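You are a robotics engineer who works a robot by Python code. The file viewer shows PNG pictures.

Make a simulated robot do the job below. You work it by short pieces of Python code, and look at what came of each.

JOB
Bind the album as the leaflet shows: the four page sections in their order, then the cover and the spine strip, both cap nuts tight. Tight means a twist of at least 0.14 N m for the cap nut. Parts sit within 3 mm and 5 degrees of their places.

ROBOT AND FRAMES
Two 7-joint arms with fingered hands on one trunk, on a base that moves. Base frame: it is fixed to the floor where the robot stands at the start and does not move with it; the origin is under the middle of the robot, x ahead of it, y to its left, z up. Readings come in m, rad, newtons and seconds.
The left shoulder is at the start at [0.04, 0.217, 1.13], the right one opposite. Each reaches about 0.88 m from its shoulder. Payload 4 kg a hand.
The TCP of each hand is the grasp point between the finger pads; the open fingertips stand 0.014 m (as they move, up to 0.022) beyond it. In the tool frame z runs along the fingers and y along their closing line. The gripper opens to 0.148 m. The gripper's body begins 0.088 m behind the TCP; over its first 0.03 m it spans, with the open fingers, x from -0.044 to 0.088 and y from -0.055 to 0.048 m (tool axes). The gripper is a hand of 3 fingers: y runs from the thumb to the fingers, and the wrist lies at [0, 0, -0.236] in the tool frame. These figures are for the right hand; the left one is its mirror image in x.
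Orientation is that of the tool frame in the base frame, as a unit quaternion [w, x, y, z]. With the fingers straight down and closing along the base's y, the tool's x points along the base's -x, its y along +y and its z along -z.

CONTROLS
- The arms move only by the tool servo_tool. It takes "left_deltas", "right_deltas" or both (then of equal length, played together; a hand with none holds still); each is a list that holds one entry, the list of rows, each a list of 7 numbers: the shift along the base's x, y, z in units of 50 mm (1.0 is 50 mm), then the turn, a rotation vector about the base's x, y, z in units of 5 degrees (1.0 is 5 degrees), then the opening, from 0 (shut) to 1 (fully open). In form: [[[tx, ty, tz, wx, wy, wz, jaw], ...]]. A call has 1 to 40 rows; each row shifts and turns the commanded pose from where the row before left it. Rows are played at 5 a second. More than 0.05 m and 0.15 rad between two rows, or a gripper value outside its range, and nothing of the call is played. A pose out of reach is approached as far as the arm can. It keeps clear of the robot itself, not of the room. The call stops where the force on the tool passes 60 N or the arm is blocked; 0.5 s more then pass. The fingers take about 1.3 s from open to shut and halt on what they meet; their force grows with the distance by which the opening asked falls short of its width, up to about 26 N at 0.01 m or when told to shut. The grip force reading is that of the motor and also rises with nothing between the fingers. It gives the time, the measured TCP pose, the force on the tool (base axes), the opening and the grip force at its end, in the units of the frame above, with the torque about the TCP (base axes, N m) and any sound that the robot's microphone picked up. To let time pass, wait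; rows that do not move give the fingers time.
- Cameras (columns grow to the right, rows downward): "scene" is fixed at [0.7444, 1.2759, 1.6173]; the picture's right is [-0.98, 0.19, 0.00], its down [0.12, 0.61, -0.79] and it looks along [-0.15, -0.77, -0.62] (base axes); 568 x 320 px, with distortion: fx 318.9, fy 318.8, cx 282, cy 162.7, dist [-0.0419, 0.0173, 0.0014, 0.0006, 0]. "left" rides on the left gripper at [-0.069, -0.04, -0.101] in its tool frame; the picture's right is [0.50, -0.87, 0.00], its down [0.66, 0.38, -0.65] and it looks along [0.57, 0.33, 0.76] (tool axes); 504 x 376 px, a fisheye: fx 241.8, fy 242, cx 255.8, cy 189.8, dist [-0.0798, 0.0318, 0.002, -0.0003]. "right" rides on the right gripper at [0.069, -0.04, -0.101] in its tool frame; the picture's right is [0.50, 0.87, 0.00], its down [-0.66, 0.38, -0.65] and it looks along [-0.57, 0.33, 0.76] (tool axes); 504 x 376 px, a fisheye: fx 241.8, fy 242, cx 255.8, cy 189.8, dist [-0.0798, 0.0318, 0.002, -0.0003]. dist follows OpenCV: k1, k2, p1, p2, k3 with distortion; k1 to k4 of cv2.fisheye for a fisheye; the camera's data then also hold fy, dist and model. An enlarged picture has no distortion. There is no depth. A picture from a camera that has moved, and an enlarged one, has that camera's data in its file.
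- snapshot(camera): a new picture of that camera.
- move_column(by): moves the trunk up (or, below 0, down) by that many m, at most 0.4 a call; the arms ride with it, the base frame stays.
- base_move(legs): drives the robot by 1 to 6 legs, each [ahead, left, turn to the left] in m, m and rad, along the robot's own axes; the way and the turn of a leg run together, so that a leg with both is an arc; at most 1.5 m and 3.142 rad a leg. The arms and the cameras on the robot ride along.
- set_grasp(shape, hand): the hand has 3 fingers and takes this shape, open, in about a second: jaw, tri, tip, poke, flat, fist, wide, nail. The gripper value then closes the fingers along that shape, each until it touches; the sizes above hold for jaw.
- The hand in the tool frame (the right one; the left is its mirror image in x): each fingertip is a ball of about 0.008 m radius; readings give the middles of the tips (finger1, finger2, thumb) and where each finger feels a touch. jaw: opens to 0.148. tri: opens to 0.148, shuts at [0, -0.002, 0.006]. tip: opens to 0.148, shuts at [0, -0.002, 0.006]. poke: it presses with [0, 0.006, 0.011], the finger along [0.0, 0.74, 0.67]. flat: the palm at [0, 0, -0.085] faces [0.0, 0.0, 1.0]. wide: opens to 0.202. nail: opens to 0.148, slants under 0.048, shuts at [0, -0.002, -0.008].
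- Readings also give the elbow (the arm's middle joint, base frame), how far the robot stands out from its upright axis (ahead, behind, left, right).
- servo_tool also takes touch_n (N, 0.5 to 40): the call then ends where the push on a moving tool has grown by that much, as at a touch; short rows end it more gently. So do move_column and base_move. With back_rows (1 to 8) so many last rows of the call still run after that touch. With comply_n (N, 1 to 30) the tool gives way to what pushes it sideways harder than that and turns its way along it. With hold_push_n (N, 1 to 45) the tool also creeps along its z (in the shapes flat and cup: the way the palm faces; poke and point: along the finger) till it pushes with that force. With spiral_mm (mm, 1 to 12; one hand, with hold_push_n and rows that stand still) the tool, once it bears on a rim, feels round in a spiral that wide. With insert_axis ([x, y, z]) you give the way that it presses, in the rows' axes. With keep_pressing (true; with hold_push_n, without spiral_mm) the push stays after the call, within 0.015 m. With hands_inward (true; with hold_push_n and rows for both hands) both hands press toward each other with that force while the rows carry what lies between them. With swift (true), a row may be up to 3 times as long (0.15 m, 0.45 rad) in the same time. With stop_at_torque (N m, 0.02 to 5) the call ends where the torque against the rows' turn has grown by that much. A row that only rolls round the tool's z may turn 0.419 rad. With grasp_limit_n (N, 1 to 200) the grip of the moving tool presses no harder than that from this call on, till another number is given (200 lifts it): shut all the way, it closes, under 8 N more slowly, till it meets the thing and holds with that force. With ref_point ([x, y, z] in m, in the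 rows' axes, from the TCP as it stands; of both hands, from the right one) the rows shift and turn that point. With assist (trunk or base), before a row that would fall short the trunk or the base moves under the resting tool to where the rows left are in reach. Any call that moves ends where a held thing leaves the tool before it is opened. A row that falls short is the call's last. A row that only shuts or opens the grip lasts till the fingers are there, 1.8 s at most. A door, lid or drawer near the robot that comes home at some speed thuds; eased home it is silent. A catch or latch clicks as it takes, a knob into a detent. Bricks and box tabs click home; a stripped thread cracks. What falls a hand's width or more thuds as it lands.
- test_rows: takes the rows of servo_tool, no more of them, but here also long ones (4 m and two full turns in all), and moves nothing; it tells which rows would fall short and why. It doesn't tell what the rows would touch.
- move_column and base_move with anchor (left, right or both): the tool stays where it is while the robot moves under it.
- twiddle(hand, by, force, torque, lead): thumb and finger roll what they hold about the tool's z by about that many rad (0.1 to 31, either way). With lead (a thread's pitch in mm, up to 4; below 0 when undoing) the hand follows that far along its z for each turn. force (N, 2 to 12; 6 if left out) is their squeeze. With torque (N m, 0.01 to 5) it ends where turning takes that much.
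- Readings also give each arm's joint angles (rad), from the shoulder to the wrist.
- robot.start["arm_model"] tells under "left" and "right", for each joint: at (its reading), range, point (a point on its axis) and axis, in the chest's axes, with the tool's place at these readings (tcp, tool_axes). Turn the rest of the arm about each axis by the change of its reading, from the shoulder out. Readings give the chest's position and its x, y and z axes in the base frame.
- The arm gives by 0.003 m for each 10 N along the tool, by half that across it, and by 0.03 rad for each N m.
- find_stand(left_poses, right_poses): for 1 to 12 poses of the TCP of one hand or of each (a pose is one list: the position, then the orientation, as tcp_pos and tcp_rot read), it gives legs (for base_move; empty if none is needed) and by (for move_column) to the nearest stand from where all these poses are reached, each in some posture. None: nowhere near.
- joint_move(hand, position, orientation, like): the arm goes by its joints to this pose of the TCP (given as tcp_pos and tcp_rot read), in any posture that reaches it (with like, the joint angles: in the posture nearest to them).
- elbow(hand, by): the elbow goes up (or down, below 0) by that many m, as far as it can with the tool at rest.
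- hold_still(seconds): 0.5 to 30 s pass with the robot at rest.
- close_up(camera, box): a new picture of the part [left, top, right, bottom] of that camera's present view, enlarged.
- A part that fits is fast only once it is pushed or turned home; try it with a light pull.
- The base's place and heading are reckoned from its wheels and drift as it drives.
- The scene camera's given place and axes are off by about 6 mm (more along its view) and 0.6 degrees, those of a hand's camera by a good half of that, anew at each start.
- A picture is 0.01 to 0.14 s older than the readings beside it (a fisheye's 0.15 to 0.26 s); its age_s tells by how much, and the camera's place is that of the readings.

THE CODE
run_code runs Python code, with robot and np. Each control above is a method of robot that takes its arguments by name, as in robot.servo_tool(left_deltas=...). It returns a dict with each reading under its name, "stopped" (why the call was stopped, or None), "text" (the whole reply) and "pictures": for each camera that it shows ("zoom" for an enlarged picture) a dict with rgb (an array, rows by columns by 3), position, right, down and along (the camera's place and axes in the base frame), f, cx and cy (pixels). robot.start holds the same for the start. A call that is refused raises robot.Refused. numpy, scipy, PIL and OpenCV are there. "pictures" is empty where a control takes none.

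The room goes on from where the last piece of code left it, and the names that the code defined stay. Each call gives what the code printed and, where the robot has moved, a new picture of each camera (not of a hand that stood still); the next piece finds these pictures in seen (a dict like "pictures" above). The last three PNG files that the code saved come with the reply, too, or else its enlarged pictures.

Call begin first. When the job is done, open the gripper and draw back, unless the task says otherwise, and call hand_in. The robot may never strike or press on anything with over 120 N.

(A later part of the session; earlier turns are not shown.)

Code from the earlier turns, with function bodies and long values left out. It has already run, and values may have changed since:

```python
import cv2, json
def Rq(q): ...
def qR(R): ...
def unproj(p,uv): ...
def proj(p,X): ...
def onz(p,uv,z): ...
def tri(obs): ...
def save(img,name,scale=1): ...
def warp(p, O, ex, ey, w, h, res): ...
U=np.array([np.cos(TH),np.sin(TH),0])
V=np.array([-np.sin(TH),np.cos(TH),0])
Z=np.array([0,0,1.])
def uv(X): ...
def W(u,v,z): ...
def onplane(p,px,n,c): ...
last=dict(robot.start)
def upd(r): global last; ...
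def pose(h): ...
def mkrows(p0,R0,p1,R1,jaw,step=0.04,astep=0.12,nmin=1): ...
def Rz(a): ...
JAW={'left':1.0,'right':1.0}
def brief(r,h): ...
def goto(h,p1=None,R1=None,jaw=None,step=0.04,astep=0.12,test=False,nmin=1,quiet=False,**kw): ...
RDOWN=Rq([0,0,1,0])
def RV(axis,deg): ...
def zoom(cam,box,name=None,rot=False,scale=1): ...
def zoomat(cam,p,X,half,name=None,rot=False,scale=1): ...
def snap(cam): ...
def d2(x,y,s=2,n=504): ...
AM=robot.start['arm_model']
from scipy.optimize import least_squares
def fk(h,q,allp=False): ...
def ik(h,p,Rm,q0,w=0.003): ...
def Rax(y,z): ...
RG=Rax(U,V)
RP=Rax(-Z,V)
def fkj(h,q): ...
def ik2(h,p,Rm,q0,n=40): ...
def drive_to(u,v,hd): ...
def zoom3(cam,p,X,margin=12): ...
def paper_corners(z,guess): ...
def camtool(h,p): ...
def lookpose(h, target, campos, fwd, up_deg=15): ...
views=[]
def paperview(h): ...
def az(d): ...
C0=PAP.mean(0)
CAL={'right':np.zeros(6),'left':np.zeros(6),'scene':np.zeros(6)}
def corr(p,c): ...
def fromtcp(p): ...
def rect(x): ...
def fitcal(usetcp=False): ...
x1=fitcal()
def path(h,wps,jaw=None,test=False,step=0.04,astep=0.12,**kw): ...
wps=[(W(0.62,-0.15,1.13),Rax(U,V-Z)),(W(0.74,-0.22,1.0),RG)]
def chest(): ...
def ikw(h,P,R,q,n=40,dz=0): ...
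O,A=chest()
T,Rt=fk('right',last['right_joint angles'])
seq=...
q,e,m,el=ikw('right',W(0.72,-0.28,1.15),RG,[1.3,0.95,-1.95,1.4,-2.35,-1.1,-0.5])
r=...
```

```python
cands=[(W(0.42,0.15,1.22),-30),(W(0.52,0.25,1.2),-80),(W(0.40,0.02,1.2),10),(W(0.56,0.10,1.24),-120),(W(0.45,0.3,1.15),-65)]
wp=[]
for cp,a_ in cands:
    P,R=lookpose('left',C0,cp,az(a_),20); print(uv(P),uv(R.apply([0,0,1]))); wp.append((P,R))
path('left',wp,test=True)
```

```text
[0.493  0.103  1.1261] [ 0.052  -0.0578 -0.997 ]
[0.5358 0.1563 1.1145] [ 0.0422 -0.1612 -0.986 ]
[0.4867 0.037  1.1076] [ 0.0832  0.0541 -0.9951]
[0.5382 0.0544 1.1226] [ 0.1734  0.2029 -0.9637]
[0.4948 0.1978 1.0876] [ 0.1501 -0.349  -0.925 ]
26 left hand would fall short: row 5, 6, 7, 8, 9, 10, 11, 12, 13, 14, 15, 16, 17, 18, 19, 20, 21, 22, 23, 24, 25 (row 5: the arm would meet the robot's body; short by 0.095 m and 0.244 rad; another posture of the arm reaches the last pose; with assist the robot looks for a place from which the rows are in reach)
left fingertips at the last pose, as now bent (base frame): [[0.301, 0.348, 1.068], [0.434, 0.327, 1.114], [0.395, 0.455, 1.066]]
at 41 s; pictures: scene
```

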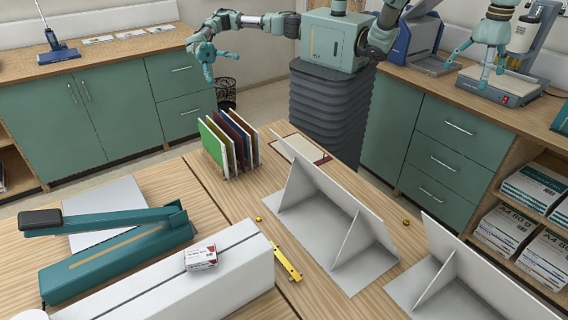

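```python
rng=np.random.default_rng(0)
def postures(h,P,R,n=25):
    lo,hi=np.array(AM[h]['range']).T; out=[]
    for i in range(n):
        q,e,m,el=ikw(h,P,R,rng.uniform(lo,hi),60)
        if e<1e-3 and not any(np.abs(q-o[0]).max()<0.4 for o in out): out.append((q,m,el))
    out.sort(key=lambda o:-o[1]); return out
for P,R in wp[:2]:
    for o in postures('left',P,R): print(o[0].round(2),round(o[1],2),o[2])
    print()
print(last['left_joint angles'],uv(last['left_elbow']),uv(last['left_tcp_pos']),uv(last['chest position']))
```

```text
[ 2.06  0.81 -1.63  2.05 -1.78  1.95  1.89] 0.47 [0.2979 0.3239 1.32  ]
[ 2.08  0.8  -1.66  2.04  2.63 -1.93 -0.  ] 0.23 [0.2963 0.3231 1.324 ]
[-0.65  2.46  0.91  2.04  2.61 -1.45 -0.42] 0.11 [0.2619 0.2809 1.4175]
[-0.56  2.53  0.75  2.05 -1.23  1.32  1.84] 0.04 [0.2549 0.2588 1.4442]

[ 2.    0.86 -1.69  1.8  -1.77  1.92  0.73] 0.71 [0.2899 0.336  1.2987]
[ 1.93  0.86 -1.58  1.8   2.63 -2.01 -1.1 ] 0.23 [0.2951 0.3383 1.2833]
[-0.67  2.47  0.69  1.8  -1.18  1.38  0.68] 0.09 [0.2687 0.2812 1.4133]

[2.525, 0.241, 1.628, 1.297, -0.007, 1.901, 0.375] [0.2945 0.1929 1.4758] [0.2508 0.4694 1.2595] [ 0.1694 -0.1958  1.1908]
at 41 s; pictures: none, as the robot has not moved
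```

```python
P=W(0.38,0.33,1.26); R=wp[0][1]
q,e,m,el=ikw('left',P,R,[2.06,0.81,-1.63,2.05,-1.78,1.95,1.89]); print(q,e,m,el)
r=upd(robot.joint_move(hand='left',position=list(map(float,P)),orientation=qR(R),like=list(map(float,q))))
brief(r,'left'); print(r['left_joint angles'],uv(r['left_elbow']))
path('left',wp,test=True)
```

```text
[ 2.761   1.1099 -2.1988  1.5795 -2.1009  2.6121  0.6443] 6.695355400189751e-13 0.206056580126043 [0.1248 0.3464 1.3572]
Traceback (most recent call last):
  File "code22", line 4, in <module>
    r=upd(robot.joint_move(hand='left',position=list(map(float,P)),orientation=qR(R),like=list(map(float,q))))
          ~~~~~~~~~~~~~~~~^^^^^^^^^^^^^^^^^^^^^^^^^^^^^^^^^^^^^^^^^^^^^^^^^^^^^^^^^^^^^^^^^^^^^^^^^^^^^^^^^^^
Refused: it found no way there; nothing moved
at 41 s; pictures: scene
```

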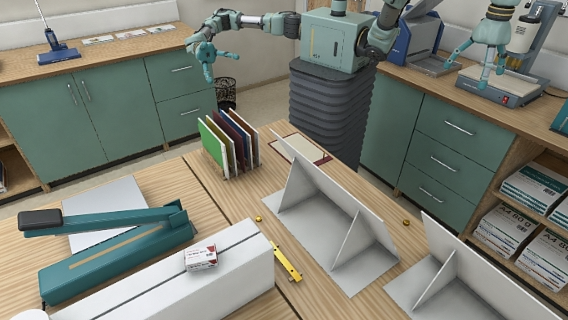

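```python
def swivel(h,P,R,q,sgn,n=60,st=0.15):
    O,A=chest(); p=A@(np.array(P)-O); Rm=A@R.as_matrix(); lo,hi=np.array(AM[h]['range']).T
    q=np.array(q,float); prev=None
    for i in range(n):
        for k in range(15):
            T,Rt,J,pts=fkj(h,q); e=np.r_[p-T,0.3*cv2.Rodrigues(Rm@Rt.T)[0].ravel()]
            dq=np.linalg.pinv(J)@e; q=q+dq*min(1,0.2/max(1e-9,np.abs(dq).max()))
        nv=np.linalg.svd(J)[2][-1]
        if prev is None: nv=nv*np.sign(nv[2])*sgn
        else: nv=nv*np.sign(nv@prev)
        prev=nv
        if i%4==0: print(q.round(2),round(np.min(np.minimum(q-lo,hi-q)),2),uv(A.T@pts[3]+O))
        q=q+st*nv
Pl=W(0.2,0.55,1.05); Rl=pose('left')[1]
swivel('left',Pl,Rl,last['left_joint angles'],-1)
```

```text
[2.24 0.57 1.79 1.35 0.44 1.41 0.38] 0.73 [0.2947 0.3002 1.369 ]
[1.97 0.54 1.57 1.35 0.65 1.74 0.08] 0.94 [0.3353 0.3061 1.3086]
[ 1.71  0.57  1.36  1.35  0.74  2.14 -0.19] 0.72 [0.3478 0.3169 1.2395]
[ 1.5   0.62  1.2   1.35  0.68  2.58 -0.49] 0.29 [0.3363 0.3282 1.1832]
[ 1.39  0.66  1.11  1.35  0.45  2.98 -0.82] -0.12 [0.3231 0.3344 1.1567]
[ 1.39  0.66  1.12  1.35  0.11  3.33 -1.17] -0.47 [0.3236 0.3342 1.1576]
[ 1.47  0.63  1.18  1.35 -0.28  3.64 -1.48] -0.78 [0.3337 0.3296 1.1771]
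[ 1.61  0.59  1.28  1.35 -0.69  3.96 -1.74] -1.09 [0.3448 0.3221 1.2126]
[ 1.8   0.55  1.43  1.35 -1.09  4.28 -1.92] -1.42 [0.3468 0.313  1.2625]
[ 2.02  0.54  1.61  1.35 -1.5   4.6  -2.  ] -1.74 [0.3302 0.3048 1.3199]
[ 2.26  0.57  1.8   1.35 -1.92  4.89 -1.95] -2.02 [0.2913 0.3001 1.3721]
[ 2.49  0.64  1.98  1.35 -2.37  5.08 -1.78] -2.22 [0.2363 0.3003 1.4065]
[ 2.71  0.73  2.14  1.35 -2.81  5.15 -1.51] -2.29 [0.1756 0.3052 1.4187]
[ 2.94  0.85  2.29  1.35 -3.22  5.09 -1.19] -2.23 [0.1142 0.314  1.4087]
[ 3.19  1.    2.42  1.35 -3.55  4.9  -0.87] -2.04 [0.0571 0.3267 1.3743]
at 41 s; pictures: none, as the robot has not moved
```

```python
p,R=pose('left'); Rl=RV(U,75)*R; print(uv(Rl.apply([0,0,1])))
Pl=W(0.15,0.82,1.22)
path('left',[(Pl,Rl)],test=True)
for o in postures('left',Pl,Rl): print(o[0].round(2),round(o[1],2),o[2])
```

```text
[-0.0008  0.9664 -0.257 ]
5 every row is in reach
left fingertips at the last pose, as now bent (base frame): [[-0.169, 0.805, 1.141], [-0.138, 0.856, 1.27], [-0.264, 0.794, 1.245]]
[ 0.25  1.31  0.73  1.11  0.56 -1.19 -1.18] 1.08 [0.07   0.3734 1.1266]
[ 1.14  1.73 -0.95  1.11  0.83 -0.94 -0.68] 0.83 [0.0064 0.3597 1.2232]
[ 0.6   1.84 -0.72  1.11  0.88 -0.8  -0.48] 0.72 [0.0074 0.3523 1.2708]
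[1.68 0.77 1.32 1.11 2.29 0.9  0.02] 0.57 [0.2853 0.3537 1.2268]
[ 2.58  0.82  1.99  1.11 -0.25 -0.28  1.83] 0.39 [0.1782 0.3323 1.379 ]
[-0.75  2.36 -1.29  1.11  2.41  0.38 -0.9 ] 0.2 [0.2178 0.3339 1.3629]
[ 0.72  1.81 -0.75  1.11 -2.71  0.85  2.16] 0.15 [0.0053 0.3545 1.2568]
at 41 s; pictures: scene
```

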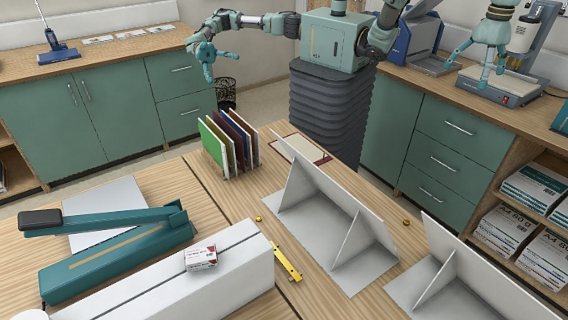

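```python
r=path('left',[(Pl,Rl)])
q,e,m,el=ikw('left',Pl,Rl,[1.6,1.5,-1.3,1.11,-2.1,0.94,1.8],8); print(q,e,m,el)
Rl2=RV(V,-60)*Rl
for RR in (Rl,RV(V,60)*Rl,Rl2):
    print(ikw('left',Pl,RR,[1.6,1.5,-1.3,1.11,-2.1,0.94,1.8],20))
r=upd(robot.joint_move(hand='left',position=list(map(float,Pl)),orientation=qR(Rl),like=list(map(float,q))))
brief(r,'left'); print(r['left_joint angles'],uv(r['left_elbow']))
path('left',[(W(0.3,0.5,1.2),wp[1][1]),wp[1],wp[0],wp[2],wp[4]],test=True)
```

```text
left t 43.7 stop: None uvz [0.1495 0.8221 1.2219] F [-0.5, 1.0, -0.2] T [0.01, 0.03, 0.0] w 0.1457 g 0.2
   q [2.278, 0.745, 1.73, 1.117, 2.255, 0.48, -0.597] elbow [0.2397 0.335  1.3453]
[ 1.5785  1.6967 -1.2297  1.1158 -2.8623  1.0125  1.8261] 0.010238791076261045 0.0 [0.0109 0.364  1.1995]
(array([ 1.2127,  1.7226, -0.9766,  1.1156, -2.8342,  0.967 ,  1.9233]), np.float64(5.538933826656136e-12), np.float64(0.02818586042185789), array([0.0065, 0.3614, 1.2162]))
(array([ 1.1956,  1.6412, -0.9878,  1.1964, -2.8623,  1.2882,  1.0725]), np.float64(0.15960239653587793), np.float64(0.0), array([0.033 , 0.3712, 1.2049]))
(array([ 1.993 ,  1.7992, -1.5698,  1.1343, -2.654 ,  0.6529,  2.7293]), np.float64(3.62924141686555e-11), np.float64(0.2083721153349538), array([-0.0177,  0.3515,  1.1678]))
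left t 52.9 stop: None uvz [0.1504 0.8207 1.2193] F [0.8, -0.1, -0.1] T [-0.01, -0.01, -0.03] w 0.1457 g 0.1
[1.229, 1.731, -0.97, 1.133, -2.831, 0.99, 1.894] [0.0053 0.3634 1.2139]
24 every row is in reach
left fingertips at the last pose, as now bent (base frame): [[0.302, 0.346, 1.068], [0.435, 0.325, 1.114], [0.396, 0.453, 1.066]]
at 53 s; pictures: scene, right, left
```

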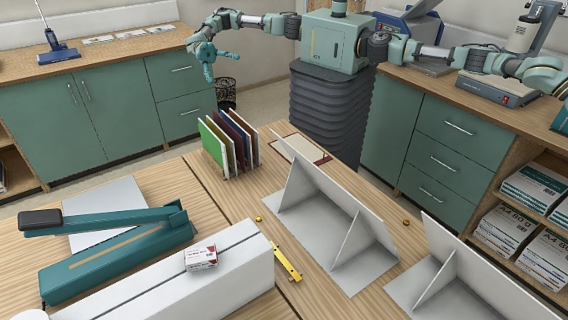

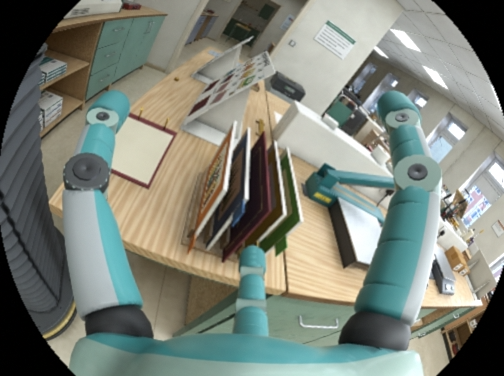

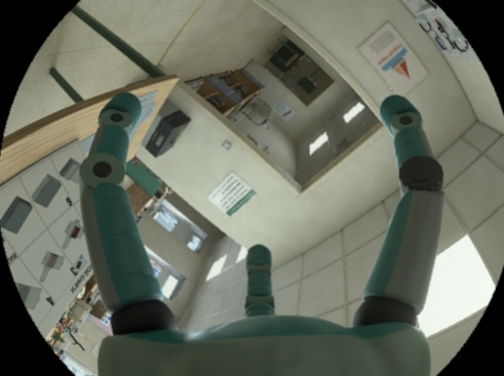

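```python
def rest(s=0.5): return upd(robot.hold_still(seconds=s))
r=path('left',[(W(0.3,0.5,1.2),wp[1][1])])
ims=[]; LV=[]
for k in (1,0,2,3,4):
    r=path('left',[wp[k]])
    if r['stopped']: break
    rest(); z=paperview('left'); ims.append(z['rgb']); LV.append(z)
rest(); z=paperview('right'); ims.append(z['rgb'])
save(np.hstack([cv2.resize(i,(250,250)) for i in ims]),'a.png')
x1=fitcal()
```

```text
left t 58.2 stop: None uvz [0.3001 0.4989 1.2017] F [0.7, -0.1, 0.0] T [0.01, -0.02, 0.0] w 0.1457 g 0.1
   q [-0.145, 2.171, -0.059, 1.051, -1.557, 2.183, -0.808] elbow [0.1019 0.3299 1.3873]
left t 61.8 stop: None uvz [0.5344 0.1561 1.1125] F [0.8, -0.6, -0.4] T [0.01, 0.0, 0.02] w 0.1457 g 0.0
   q [-0.686, 2.443, 0.757, 1.815, -1.239, 1.426, 0.705] elbow [0.2647 0.2917 1.4024]
[[0.6338, 0.1626, 0.869], [0.6358, -0.0285, 0.869], [0.4951, -0.03, 0.869], [0.493, 0.1611, 0.869]]
left t 64.4 stop: None uvz [0.4933 0.1032 1.126 ] F [0.5, 0.5, 0.3] T [0.02, 0.0, 0.01] w 0.1457 g 0.1
   q [-0.639, 2.461, 0.913, 2.058, -1.365, 1.459, 1.902] elbow [0.2597 0.2832 1.4168]
[[0.6308, 0.1609, 0.869], [0.6327, -0.0316, 0.869], [0.4913, -0.0332, 0.869], [0.4893, 0.1593, 0.869]]
left t 66.6 stop: None uvz [0.4867 0.0377 1.1066] F [0.1, -0.5, 0.4] T [0.0, -0.02, 0.01] w 0.1457 g 0.1
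   q [-0.902, 2.559, 1.314, 2.183, -1.651, 1.672, 2.951] elbow [0.3284 0.2651 1.3833]
[[0.6275, 0.1589, 0.869], [0.6293, -0.0329, 0.869], [0.4887, -0.0344, 0.869], [0.4865, 0.1576, 0.869]]
left t 68.3 stop: None uvz [0.4944 0.0416 1.1104] F [-0.4, -0.2, 0.0] T [-0.02, -0.02, 0.0] w 0.1457 g 0.0
   q [-1.082, 2.557, 1.534, 2.142, -1.838, 1.955, 2.517] elbow [0.3546 0.2747 1.3374]
   off by [-0.0438 -0.0127 -0.0122] 109.6 deg
[[0.6297, 0.1599, 0.869], [0.6308, -0.0322, 0.869], [0.49, -0.0336, 0.869], [0.4884, 0.1586, 0.869]]
left t 72.1 stop: None uvz [0.4934 0.195  1.0871] F [-0.2, 0.5, -0.9] T [0.02, -0.01, 0.0] w 0.1457 g 0.1
   q [-0.876, 2.035, 1.049, 1.93, -1.443, 1.529, 0.929] elbow [0.1882 0.3671 1.3002]
   off by [-0.0014 -0.0028 -0.0005] 0.4 deg
[[0.633, 0.1621, 0.869], [0.635, -0.0293, 0.869], [0.4939, -0.0304, 0.869], [0.4918, 0.1606, 0.869]]
no quad
rect [0.5635 0.0599 0.8661 0.6832 0.1455 0.1981] 
R [ 0.0028  0.0022 -0.0014 -0.0047 -0.0036 -0.0062] 
L [-0.0021  0.0045 -0.0061 -0.0019 -0.0008 -0.0027] rms mm 0.526007954288635
[[ 0.23  0.39 -0.15  0.44  0.13 -0.    0.31  0.22]
 [-0.19 -0.36 -0.02 -0.08 -0.24  0.1  -0.54 -0.12]
 [ 0.83 -0.02  0.59 -0.41  1.17 -1.    0.91 -0.24]
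 [-0.48 -0.23 -0.75 -0.03 -0.97 -0.22 -0.64 -0.55]
 [ 0.14  0.5   0.54  0.95  0.51  0.99  0.03  0.36]
 [-0.24 -0.18 -0.47 -0.05 -0.41 -0.24 -0.35 -0.06]
 [ 0.34  1.11  0.11  0.86  0.23  0.75  0.4   1.07]
 [ 0.34 -0.33  0.36 -0.52  0.64 -0.55  0.65 -0.4 ]
 [-0.51  0.32 -0.48  0.3  -0.71  0.37 -0.78  0.52]
 [-0.13 -0.13 -0.08  0.25 -0.37  0.36 -0.35 -0.02]
 [ 0.15 -1.11 -0.04 -0.75  0.05 -0.7   0.17 -1.34]]
at 73 s; pictures: scene, right, left, a.png
```

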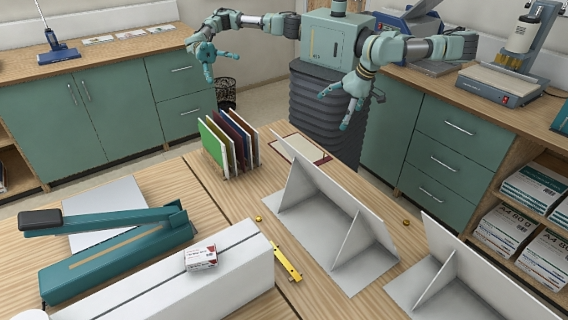

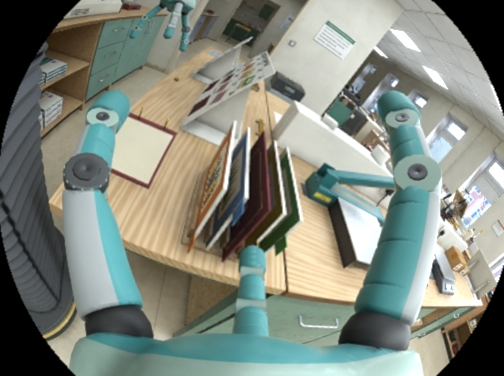

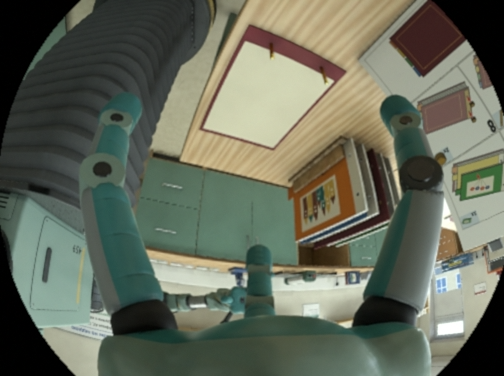

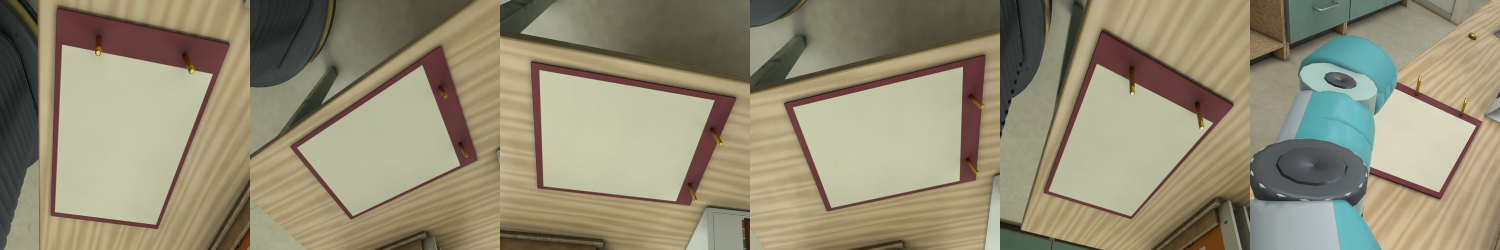

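```python
CAL['right']=x1[6:12].copy(); CAL['left']=x1[12:18].copy(); PAP=rect(x1[:6])
def cs(cam):
    p=corr(snap(cam),CAL[cam]); p['cam']=cam; return p
def cz(cam,X,margin=12,name=None,scale=2):
    p=cs(cam); z=zoom3(cam,p,np.array(X).reshape(-1,3),margin); z=corr(z,CAL[cam])
    if name: save(z['rgb'],name,scale)
    return z
def s2(x,y,s=2): return ((x+0.5)/s-0.5,(y+0.5)/s-0.5)
box=[W(u,v,zz) for u in (0.73,0.88) for v in (-0.16,-0.1) for zz in (0.87,1.03)]
A1=cz('right',box,8,'a.png')
r=path('right',[(W(0.74,-0.24,1.0),RG)],jaw=0.8); rest()
A2=cz('right',box,8,'b.png')
A3=cz('left',box+[W(0.74,0.07,1.03),W(0.87,0.07,1.03)],5,'c.png')
```

```text
right t 74.4 stop: None uvz [ 0.7418 -0.2404  0.9978] F [-1.1, 0.0, 0.5] T [-0.03, 0.01, 0.0] w 0.1148 g 0.0
   q [1.274, 1.082, -1.759, 1.51, -2.573, -1.045, -0.326] elbow [ 0.5386 -0.6277  1.1298]
at 75 s; pictures: scene, right, a.png, b.png, c.png
```

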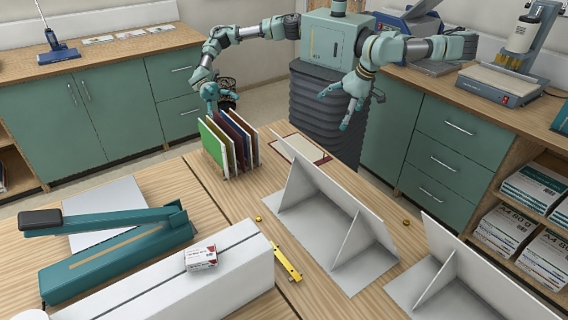

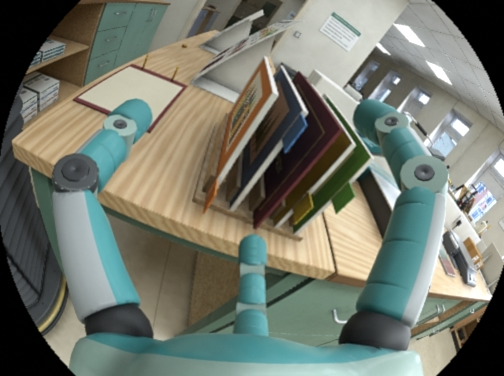

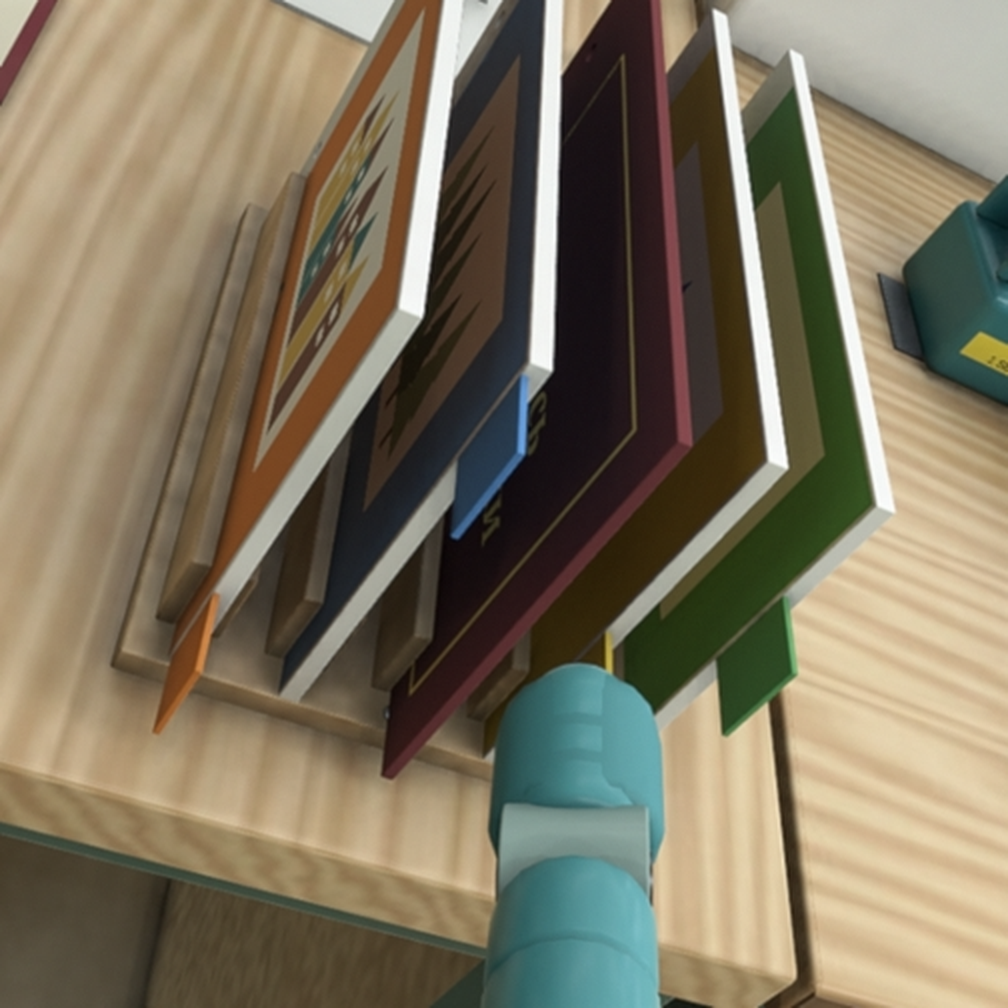

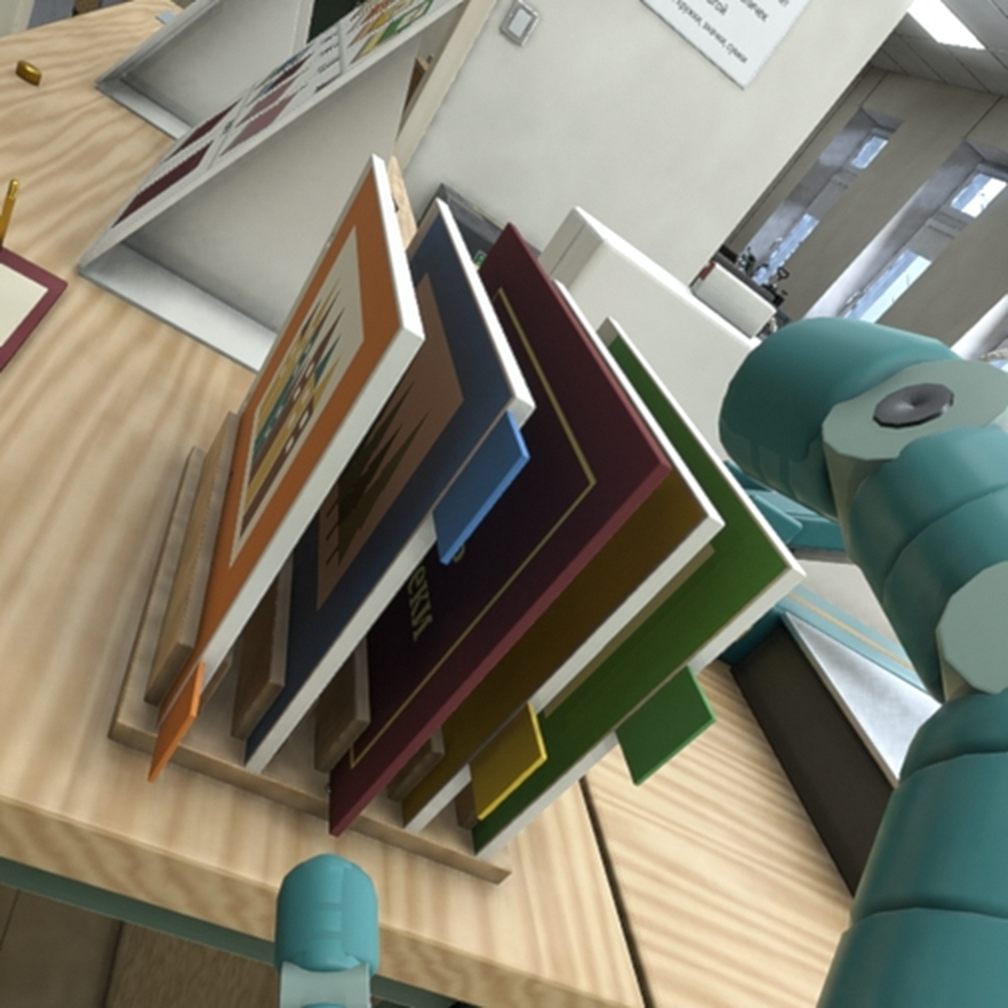

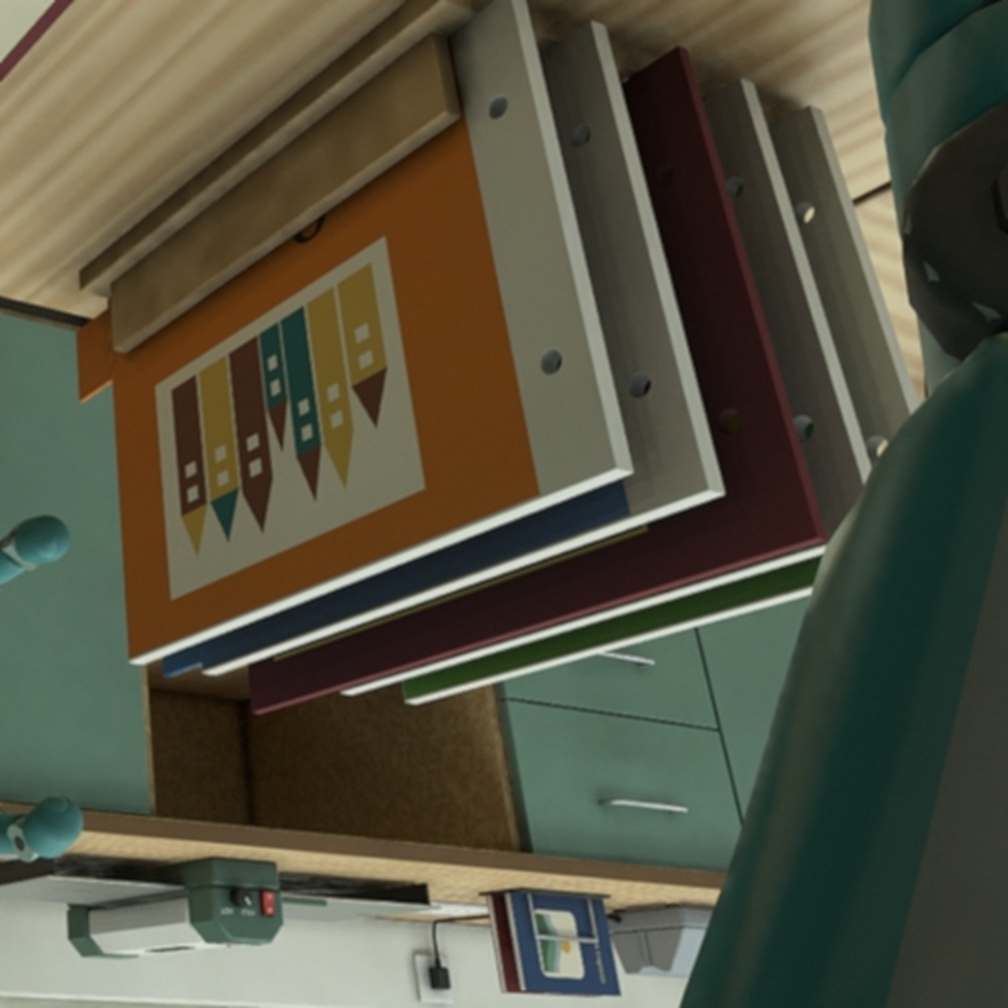

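```python
def T3(*obs,s=2):
    X,e=tri([(p,s2(*c,s)) for p,c in obs]); return uv(X),e
for n,a1,a2,a3 in [('or',(397,310),(402,331),(130,660)),('bl',(528,367),(514,401),(202,672)),('co',(677,441),(662,458),(253,711)),('ye',(767,462),(708,516),(341,692)),('gr',(874,507),(789,567),(405,701))]:
    print(n,*T3((A1,a1),(A2,a2),(A3,a3)))
print('or tab top',*T3((A1,(199,670)),(A2,(191,712)),(A3,(80,401))))
print('or tab bot',*T3((A1,(154,730)),(A2,(149,777)),(A3,(77,329))))
print('or spine top',*T3((A2,(372,155)),(A3,(615,467))))
print('bl spine top',*T3((A2,(437,199)),(A3,(707,488))))
print('bl tab',*T3((A1,(519,452)),(A2,(522,454))),*T3((A1,(452,537)),(A2,(441,560))))
print('gr tab',*T3((A1,(791,676)),(A2,(711,719))),*T3((A1,(724,733)),(A2,(635,782))))
print('ye tab',uv(onplane(A2,[s2(543,761),s2(479,817),s2(526,703)],U,0.834)))
print('gr bottom',*T3((A1,(284,690)),(A2,(247,764))))
print('rack base corner',*T3((A1,(112,663)),(A2,(109,737)),(A3,(83,287))))
T,R=pose('right'); tips=T+R.apply(last['right_fingertips']); print(uv(tips)); print((proj(A3,tips)+0.5)*2-0.5); print((proj(A2,tips)+0.5)*2-0.5)
print('holes',uv(onplane(A3,[s2(498,107),s2(551,361),s2(551,348),s2(551,375)],U,0.741)))
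```

```text
or [ 0.7508 -0.1421  1.0187] [0.0026, 0.0011, 0.0034]
bl [ 0.7829 -0.1422  1.0187] [0.0028, 0.0013, 0.0038]
co [ 0.8161 -0.1554  1.0275] [0.0031, 0.0003, 0.0032]
ye [ 0.8473 -0.1401  1.0189] [0.0031, 0.0011, 0.0039]
gr [ 0.8791 -0.1395  1.0187] [0.0031, 0.0012, 0.0041]
or tab top [ 0.7509 -0.1659  0.9073] [0.0017, 0.0006, 0.0023]
or tab bot [ 0.7505 -0.1646  0.8749] [0.002, 0.0002, 0.0021]
or spine top [0.7498 0.0723 1.0198] [0.0018, 0.0018]
bl spine top [0.7823 0.0728 1.0198] [0.0016, 0.0016]
bl tab [ 0.7814 -0.1674  1.0151] [0.0007, 0.0007] [ 0.7811 -0.1681  0.9843] [0.0007, 0.0007]
gr tab [ 0.8755 -0.1679  0.9794] [0.0005, 0.0005] [ 0.8761 -0.1666  0.9489] [0.0006, 0.0006]
ye tab [[ 0.834  -0.1835  0.9536]
 [ 0.834  -0.1818  0.9254]
 [ 0.834  -0.1593  0.9527]]
gr bottom [ 0.7822 -0.1399  0.8711] [0.0007, 0.0007]
rack base corner [ 0.7381 -0.1442  0.8664] [0.0032, 0.0021, 0.0048]
[[ 0.7751 -0.2341  1.0551]
 [ 0.7758 -0.2348  0.9394]
 [ 0.6736 -0.2346  0.9976]]
[[  51.7593  798.952 ]
 [  42.6091  531.0887]
 [-170.7999  629.258 ]]
[[ 751.8476  405.7758]
 [ 322.2159  880.2098]
 [-145.9648  398.9231]]
holes [[0.741  0.0685 0.9142]
 [0.741  0.0683 0.9927]
 [0.741  0.0691 0.9894]
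 [0.741  0.0674 0.9963]]
at 75 s; pictures: none, as the robot has not moved
```

```python
def uncorr(p,c):
    M2=np.array([p['right'],p['down'],p['along']]); M=cv2.Rodrigues(np.array(c[3:6],float))[0]@M2
    q=dict(p); q['position']=p['position']-c[:3]@M; q['right'],q['down'],q['along']=M; return q
B1,B2,B3=uncorr(A1,CAL['right']),uncorr(A2,CAL['right']),uncorr(A3,CAL['left'])
tracks=[]
for a1,a2,a3 in [((397,310),(402,331),(130,660)),((528,367),(514,401),(202,672)),((677,441),(662,458),(253,711)),((767,462),(708,516),(341,692)),((874,507),(789,567),(405,701)),((199,670),(191,712),(80,401)),((154,730),(149,777),(77,329)),(None,(372,155),(615,467)),(None,(437,199),(707,488))]:
    tracks.append([(p,s2(*c)) for p,c in zip((B1,B2,B3),(a1,a2,a3)) if c])
def fitcal2():
    def f(x):
        X=rect(x[:6]); out=[]; K={'right':x[6:12],'left':x[12:18]}
        for z,c in views:
            out.append(((proj(corr(z,K[z['cam']]),X)-c)/z['f']*330).ravel())
        for t in tracks:
            ob=[(corr(p,K[p['cam']]),c) for p,c in t]; Y,_=tri(ob)
            for p,c in ob: out.append(((proj(p,Y)-c)/p['f']*330).ravel()*0.6)
        pri=np.r_[x[6:9]/0.004,x[9:12]/0.007,x[12:15]/0.004,x[15:18]/0.007]*1.0
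        return np.r_[np.concatenate(out),pri]
    s=least_squares(f,x1,x_scale=0.01)
    print('rect',s.x[:6],'\nR',s.x[6:12],'\nL',s.x[12:18],'rms mm',np.sqrt(np.mean(s.fun[:8*len(views)]**2)),np.sqrt(np.mean(s.fun[8*len(views):-12]**2)))
    return s.x
x3=fitcal2()
K={'right':x3[6:12],'left':x3[12:18]}
for t in tracks:
    X,e=tri([(corr(p,K[p['cam']]),c) for p,c in t]); print(uv(X),e)
print((proj(corr(B3,K['left']),tips)+0.5)*2-0.5); print((proj(corr(B2,K['right']),tips)+0.5)*2-0.5)
zt=cz('right',tips,25); ztl=cz('left',tips,12)
for z_,h,n in ((zt,'right','a.png'),(ztl,'left','b.png')):
    z2=corr(uncorr(z_,CAL[h]),K[h]); im=cv2.resize(z2['rgb'],None,fx=2,fy=2,interpolation=cv2.INTER_CUBIC)
    for X in tips:
        c=(proj(z2,X)[0]+0.5)*2-0.5; dd=(X-z2['position'])@z2['along']
        cv2.circle(im,tuple(map(int,c)),int(2*z2['f']*0.008/dd),(255,0,0),1); cv2.circle(im,tuple(map(int,c)),2,(255,0,0),-1)
    save(im,n)
```

```text
rect [0.5633 0.0599 0.8654 0.8284 0.1435 0.1955] 
R [ 0.0014 -0.001   0.0034 -0.007   0.0006 -0.007 ] 
L [-0.0019  0.0029 -0.0005  0.0005 -0.0007 -0.005 ] rms mm 0.5675129981153935 0.29511585422540987
[ 0.7501 -0.1382  1.0171] [0.001, 0.0007, 0.0008]
[ 0.7819 -0.1387  1.0172] [0.0009, 0.0006, 0.001]
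[ 0.8147 -0.152   1.0259] [0.001, 0.0007, 0.0005]
[ 0.8457 -0.1371  1.0176] [0.0009, 0.0004, 0.0009]
[ 0.8773 -0.1366  1.0174] [0.0009, 0.0003, 0.0009]
[ 0.7504 -0.1618  0.9065] [0.0002, 0.0003, 0.0001]
[ 0.7501 -0.1606  0.8743] [0.0004, 0.0007, 0.0003]
[0.7492 0.0715 1.0176] [0.0001, 0.0001]
[0.7813 0.072  1.0176] [0.0001, 0.0001]
[[  51.6772  811.4566]
 [  42.8976  540.3177]
 [-172.7472  639.6105]]
[[ 777.0704  416.963 ]
 [ 324.411   899.1777]
 [-162.808   407.8281]]
at 75 s; pictures: a.png, b.png
```

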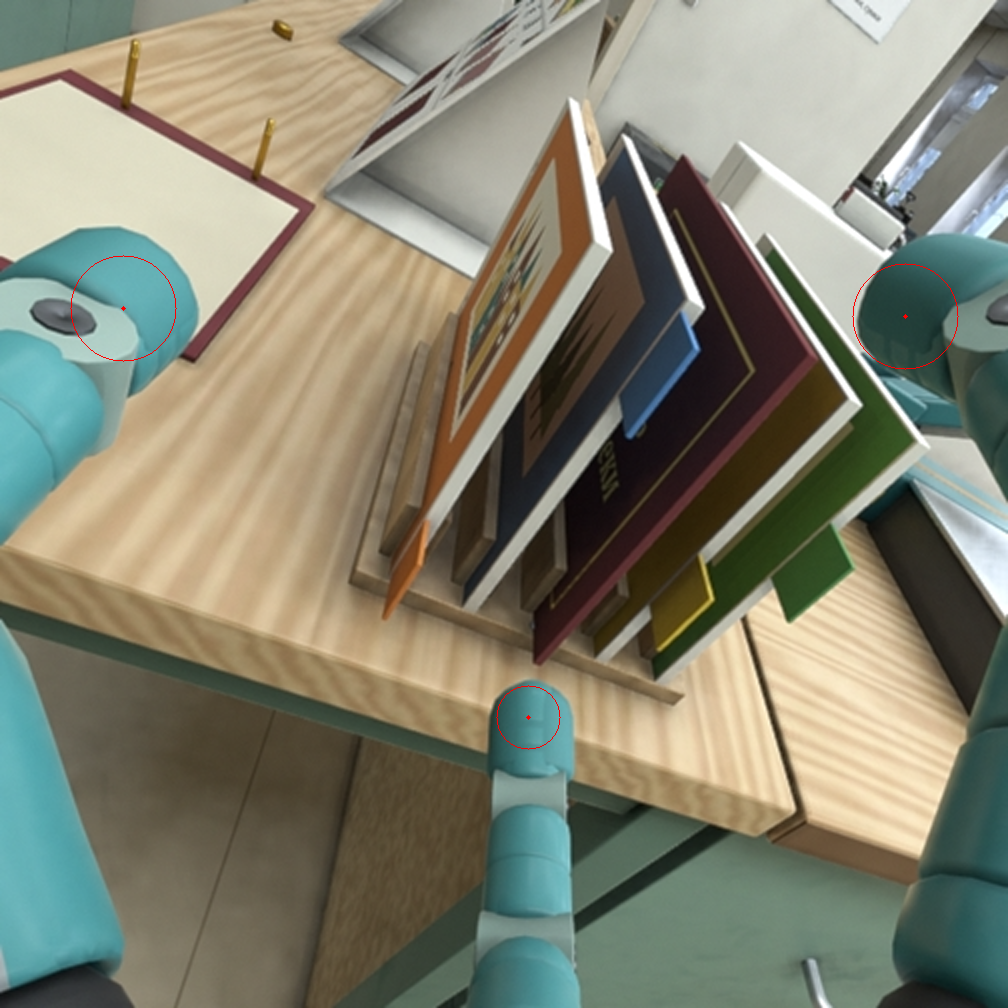

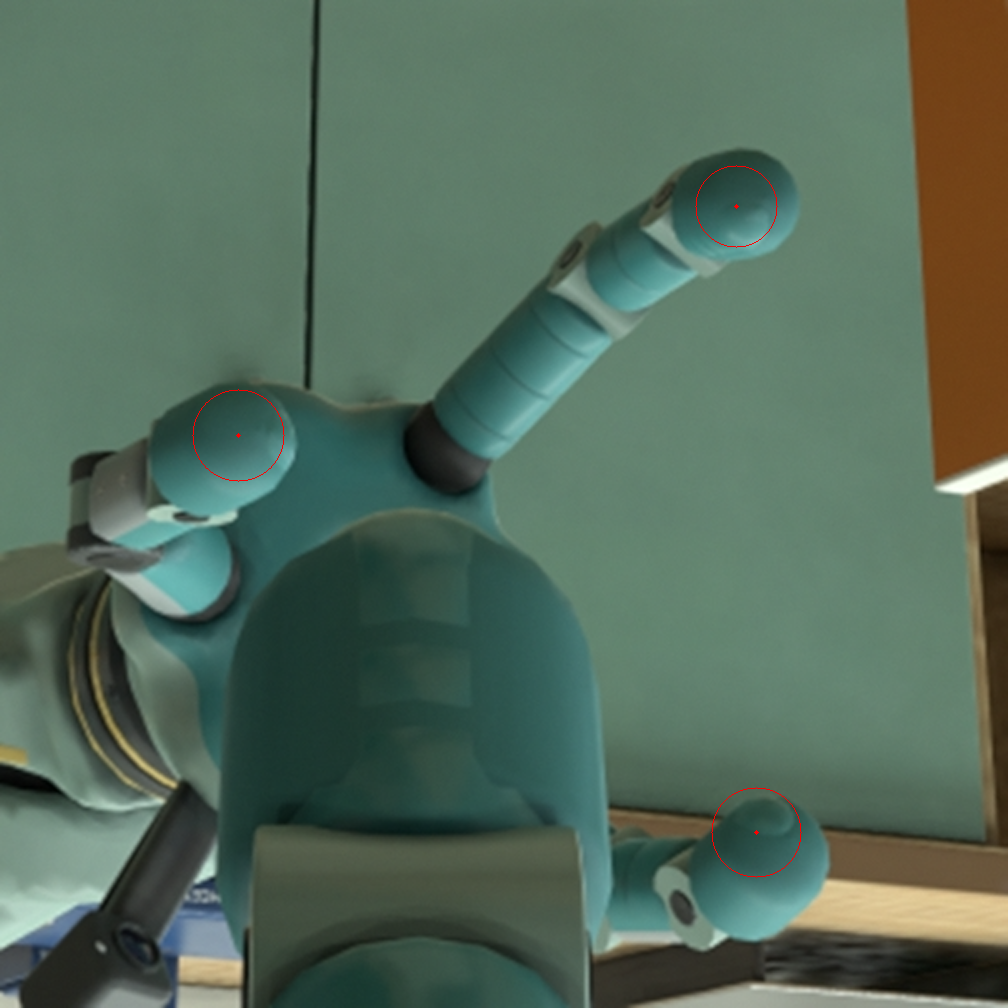

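```python
CAL['right']=x3[6:12].copy(); CAL['left']=x3[12:18].copy(); PAP=rect(x3[:6])
PM=W(0.562,0.168,0.90)
Z0=cz('left',[W(0.51,0.168,0.865),W(0.61,0.168,0.865),W(0.51,0.168,0.905),W(0.61,0.168,0.905)],8,'a.png')
Z1=cz('right',[W(0.51,0.168,0.865),W(0.61,0.168,0.865),W(0.51,0.168,0.905),W(0.61,0.168,0.905)],8,'b.png')
OBS=lookpose('left',PM,W(0.56,0.172,1.13),az(-80),25); print(uv(OBS[0]),uv(OBS[1].apply([0,0,1])))
path('left',[OBS],test=True)
```

```text
[0.568  0.1212 1.013 ] [-0.0359  0.2516 -0.9672]
3 left hand would fall short: row 3 (row 3: joint 1, 2 at its end (1 is at the shoulder); short by 0.014 m and 0.07 rad; another posture of the arm reaches the last pose; with assist the robot looks for a place from which the rows are in reach)
left fingertips at the last pose, as now bent (base frame): [[0.391, 0.332, 1.018], [0.516, 0.272, 0.988], [0.51, 0.41, 1.019]]
at 75 s; pictures: scene, a.png, b.png
```

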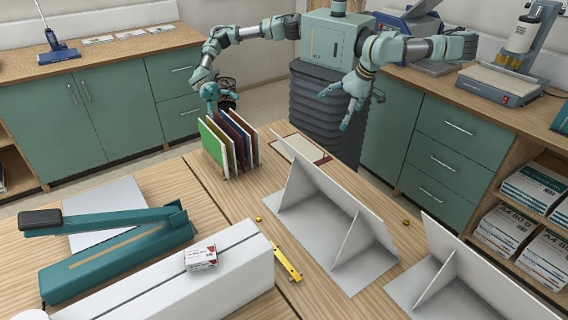

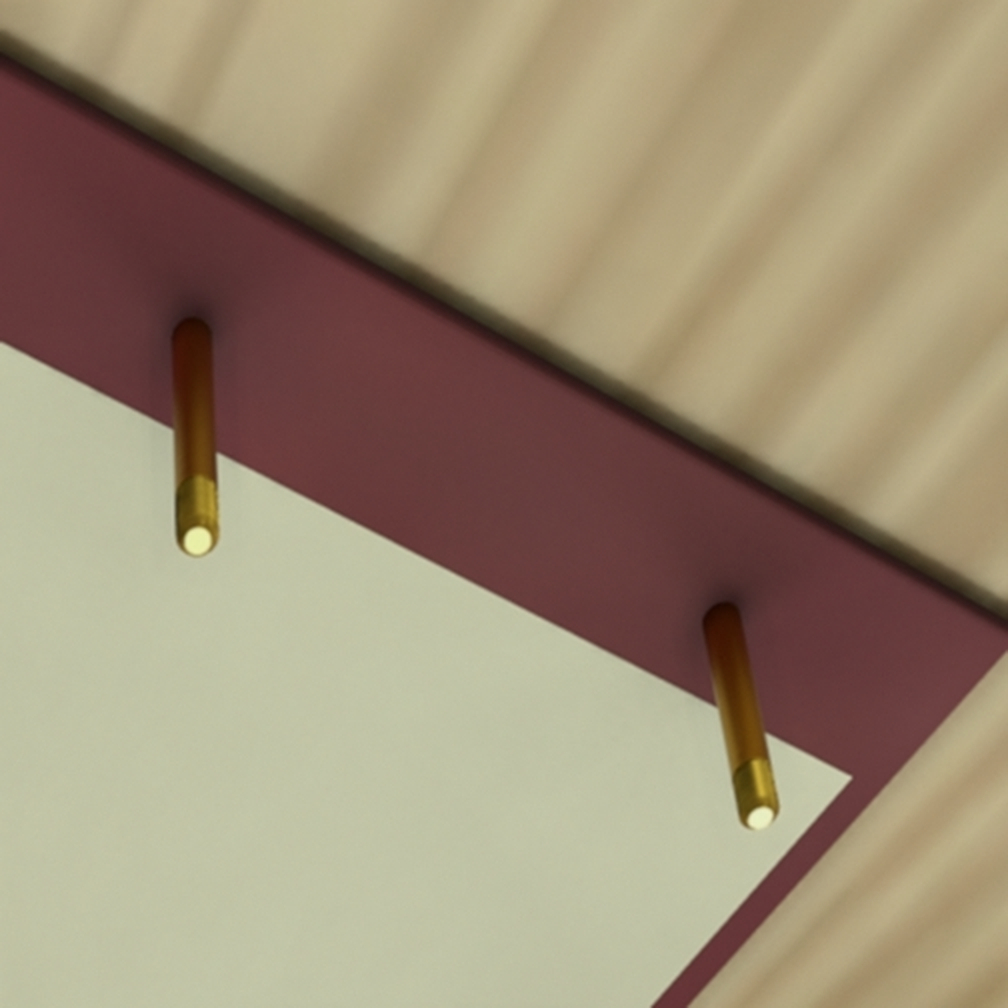

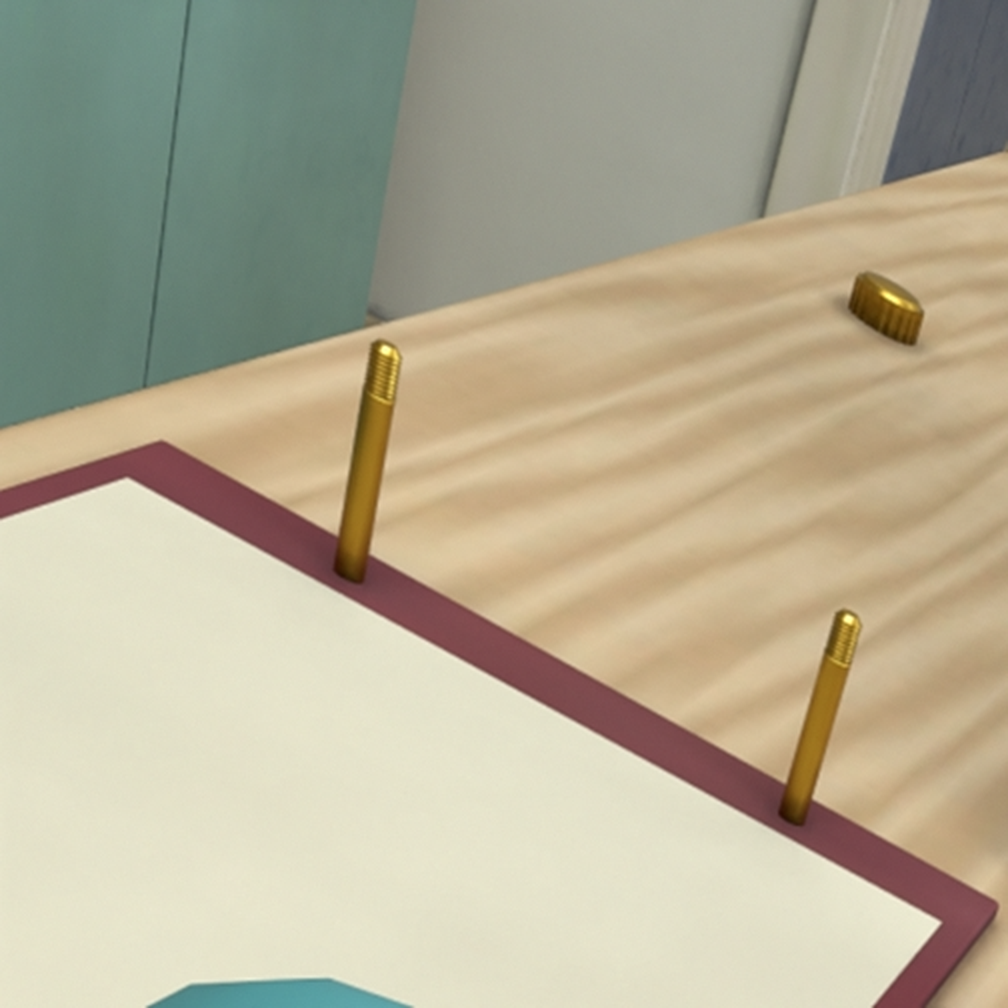

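```python
for a_,b_ in [((198,540),(385,343)),((760,817),(846,612)),((191,332),(350,574)),((721,616),(793,818)),((852,776),(942,922))]:
    print(*T3((Z0,a_),(Z1,b_)))
print('dia',np.linalg.norm(np.diff(onz(Z0,[s2(176,480),s2(217,480)],0.894),axis=0)))
Pl=W(0.33,0.36,1.12); Rl=wp[4][1]
r=path('left',[(Pl,Rl)])
ps=postures('left',Pl,Rl)
for o in ps: print(o[0].round(2),round(o[1],2),o[2])
for o in postures('left',*OBS): print('obs',o[0].round(2),round(o[1],2),o[2])
```

```text
[0.5253 0.1671 0.9038] [0.0014, 0.0014]
[0.6052 0.1678 0.9036] [0.0007, 0.0007]
[0.525  0.1681 0.8644] [0.0018, 0.0018]
[0.6055 0.1685 0.8641] [0.0013, 0.0013]
[0.6376 0.1585 0.8644] [0.0009, 0.0009]
dia 0.004671873109560194
left t 76.8 stop: None uvz [0.3313 0.3596 1.1221] F [-0.4, -0.5, 0.1] T [-0.01, 0.01, 0.02] w 0.1457 g 0.0
   q [-0.33, 1.583, 0.833, 1.714, -2.056, 2.492, 0.019] elbow [0.0542 0.3777 1.2066]
[ 0.32  1.79 -0.08  1.7  -1.65  2.08  0.13] 0.77 [0.0353 0.3617 1.2724]
[ 2.32  0.17  1.83  1.7   0.23  1.91 -1.57] 0.57 [0.3639 0.1861 1.4253]
[ 0.14  2.13 -0.32  1.7  -1.13  1.64  0.03] 0.44 [0.0459 0.321  1.3766]
[ 1.34  1.56 -0.84  1.7  -2.1   2.52 -0.  ] 0.35 [0.0589 0.3776 1.2028]
[ 2.2   0.15  1.7   1.7  -1.48 -2.09  2.8 ] 0.21 [0.3918 0.1866 1.3947]
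obs [ 1.99  0.5  -1.99  1.84 -1.96  1.82  1.07] 0.57 [0.3894 0.2568 1.3124]
obs [ 1.89  0.53 -1.85  1.84  2.34 -1.98 -0.84] 0.52 [0.3919 0.2671 1.2839]
at 77 s; pictures: scene, right, left
```

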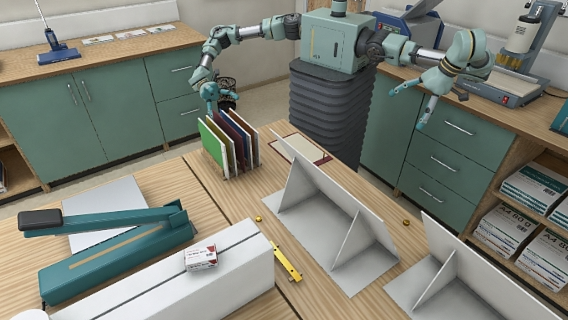

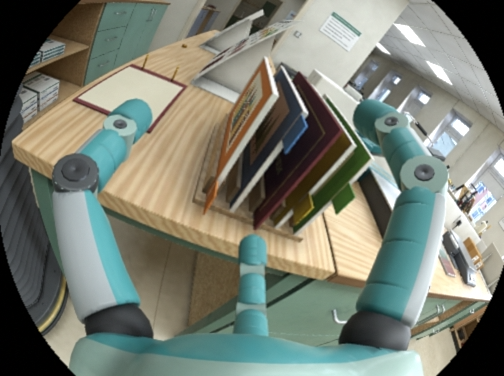

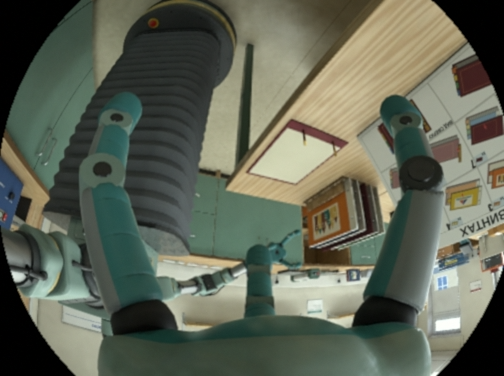

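```python
P2=W(0.38,0.33,1.12)
q,e,m,el=ikw('left',P2,Rl,[2.0,1.4,-1.6,1.7,-2.1,2.5,0],6); print(q,e,m,el)
r=upd(robot.joint_move(hand='left',position=list(map(float,P2)),orientation=qR(Rl),like=list(map(float,q))))
brief(r,'left'); print(r['left_joint angles'],uv(r['left_elbow']))
path('left',[OBS],test=True)
```

```text
[ 1.9335  1.4532 -1.4831  1.7302 -1.9239  2.3059  0.2488] 1.2624509319138702e-11 0.5564231122487517 [0.0942 0.3828 1.2177]
left t 82.5 stop: None uvz [0.3809 0.3315 1.1199] F [0.4, -0.3, 0.0] T [-0.02, 0.01, 0.0] w 0.1457 g 0.1
[-1.166, 1.682, 1.625, 1.749, -1.918, 2.307, 0.258] [0.0908 0.383  1.2171]
4 left hand would fall short: row 4 (row 4: joint 1, 2 at its end (1 is at the shoulder); short by 0.021 m and 0.052 rad; another posture of the arm reaches the last pose; with assist the robot looks for a place from which the rows are in reach)
left fingertips at the last pose, as now bent (base frame): [[0.392, 0.329, 1.017], [0.517, 0.269, 0.987], [0.51, 0.408, 1.019]]
at 82 s; pictures: scene, right, left
```

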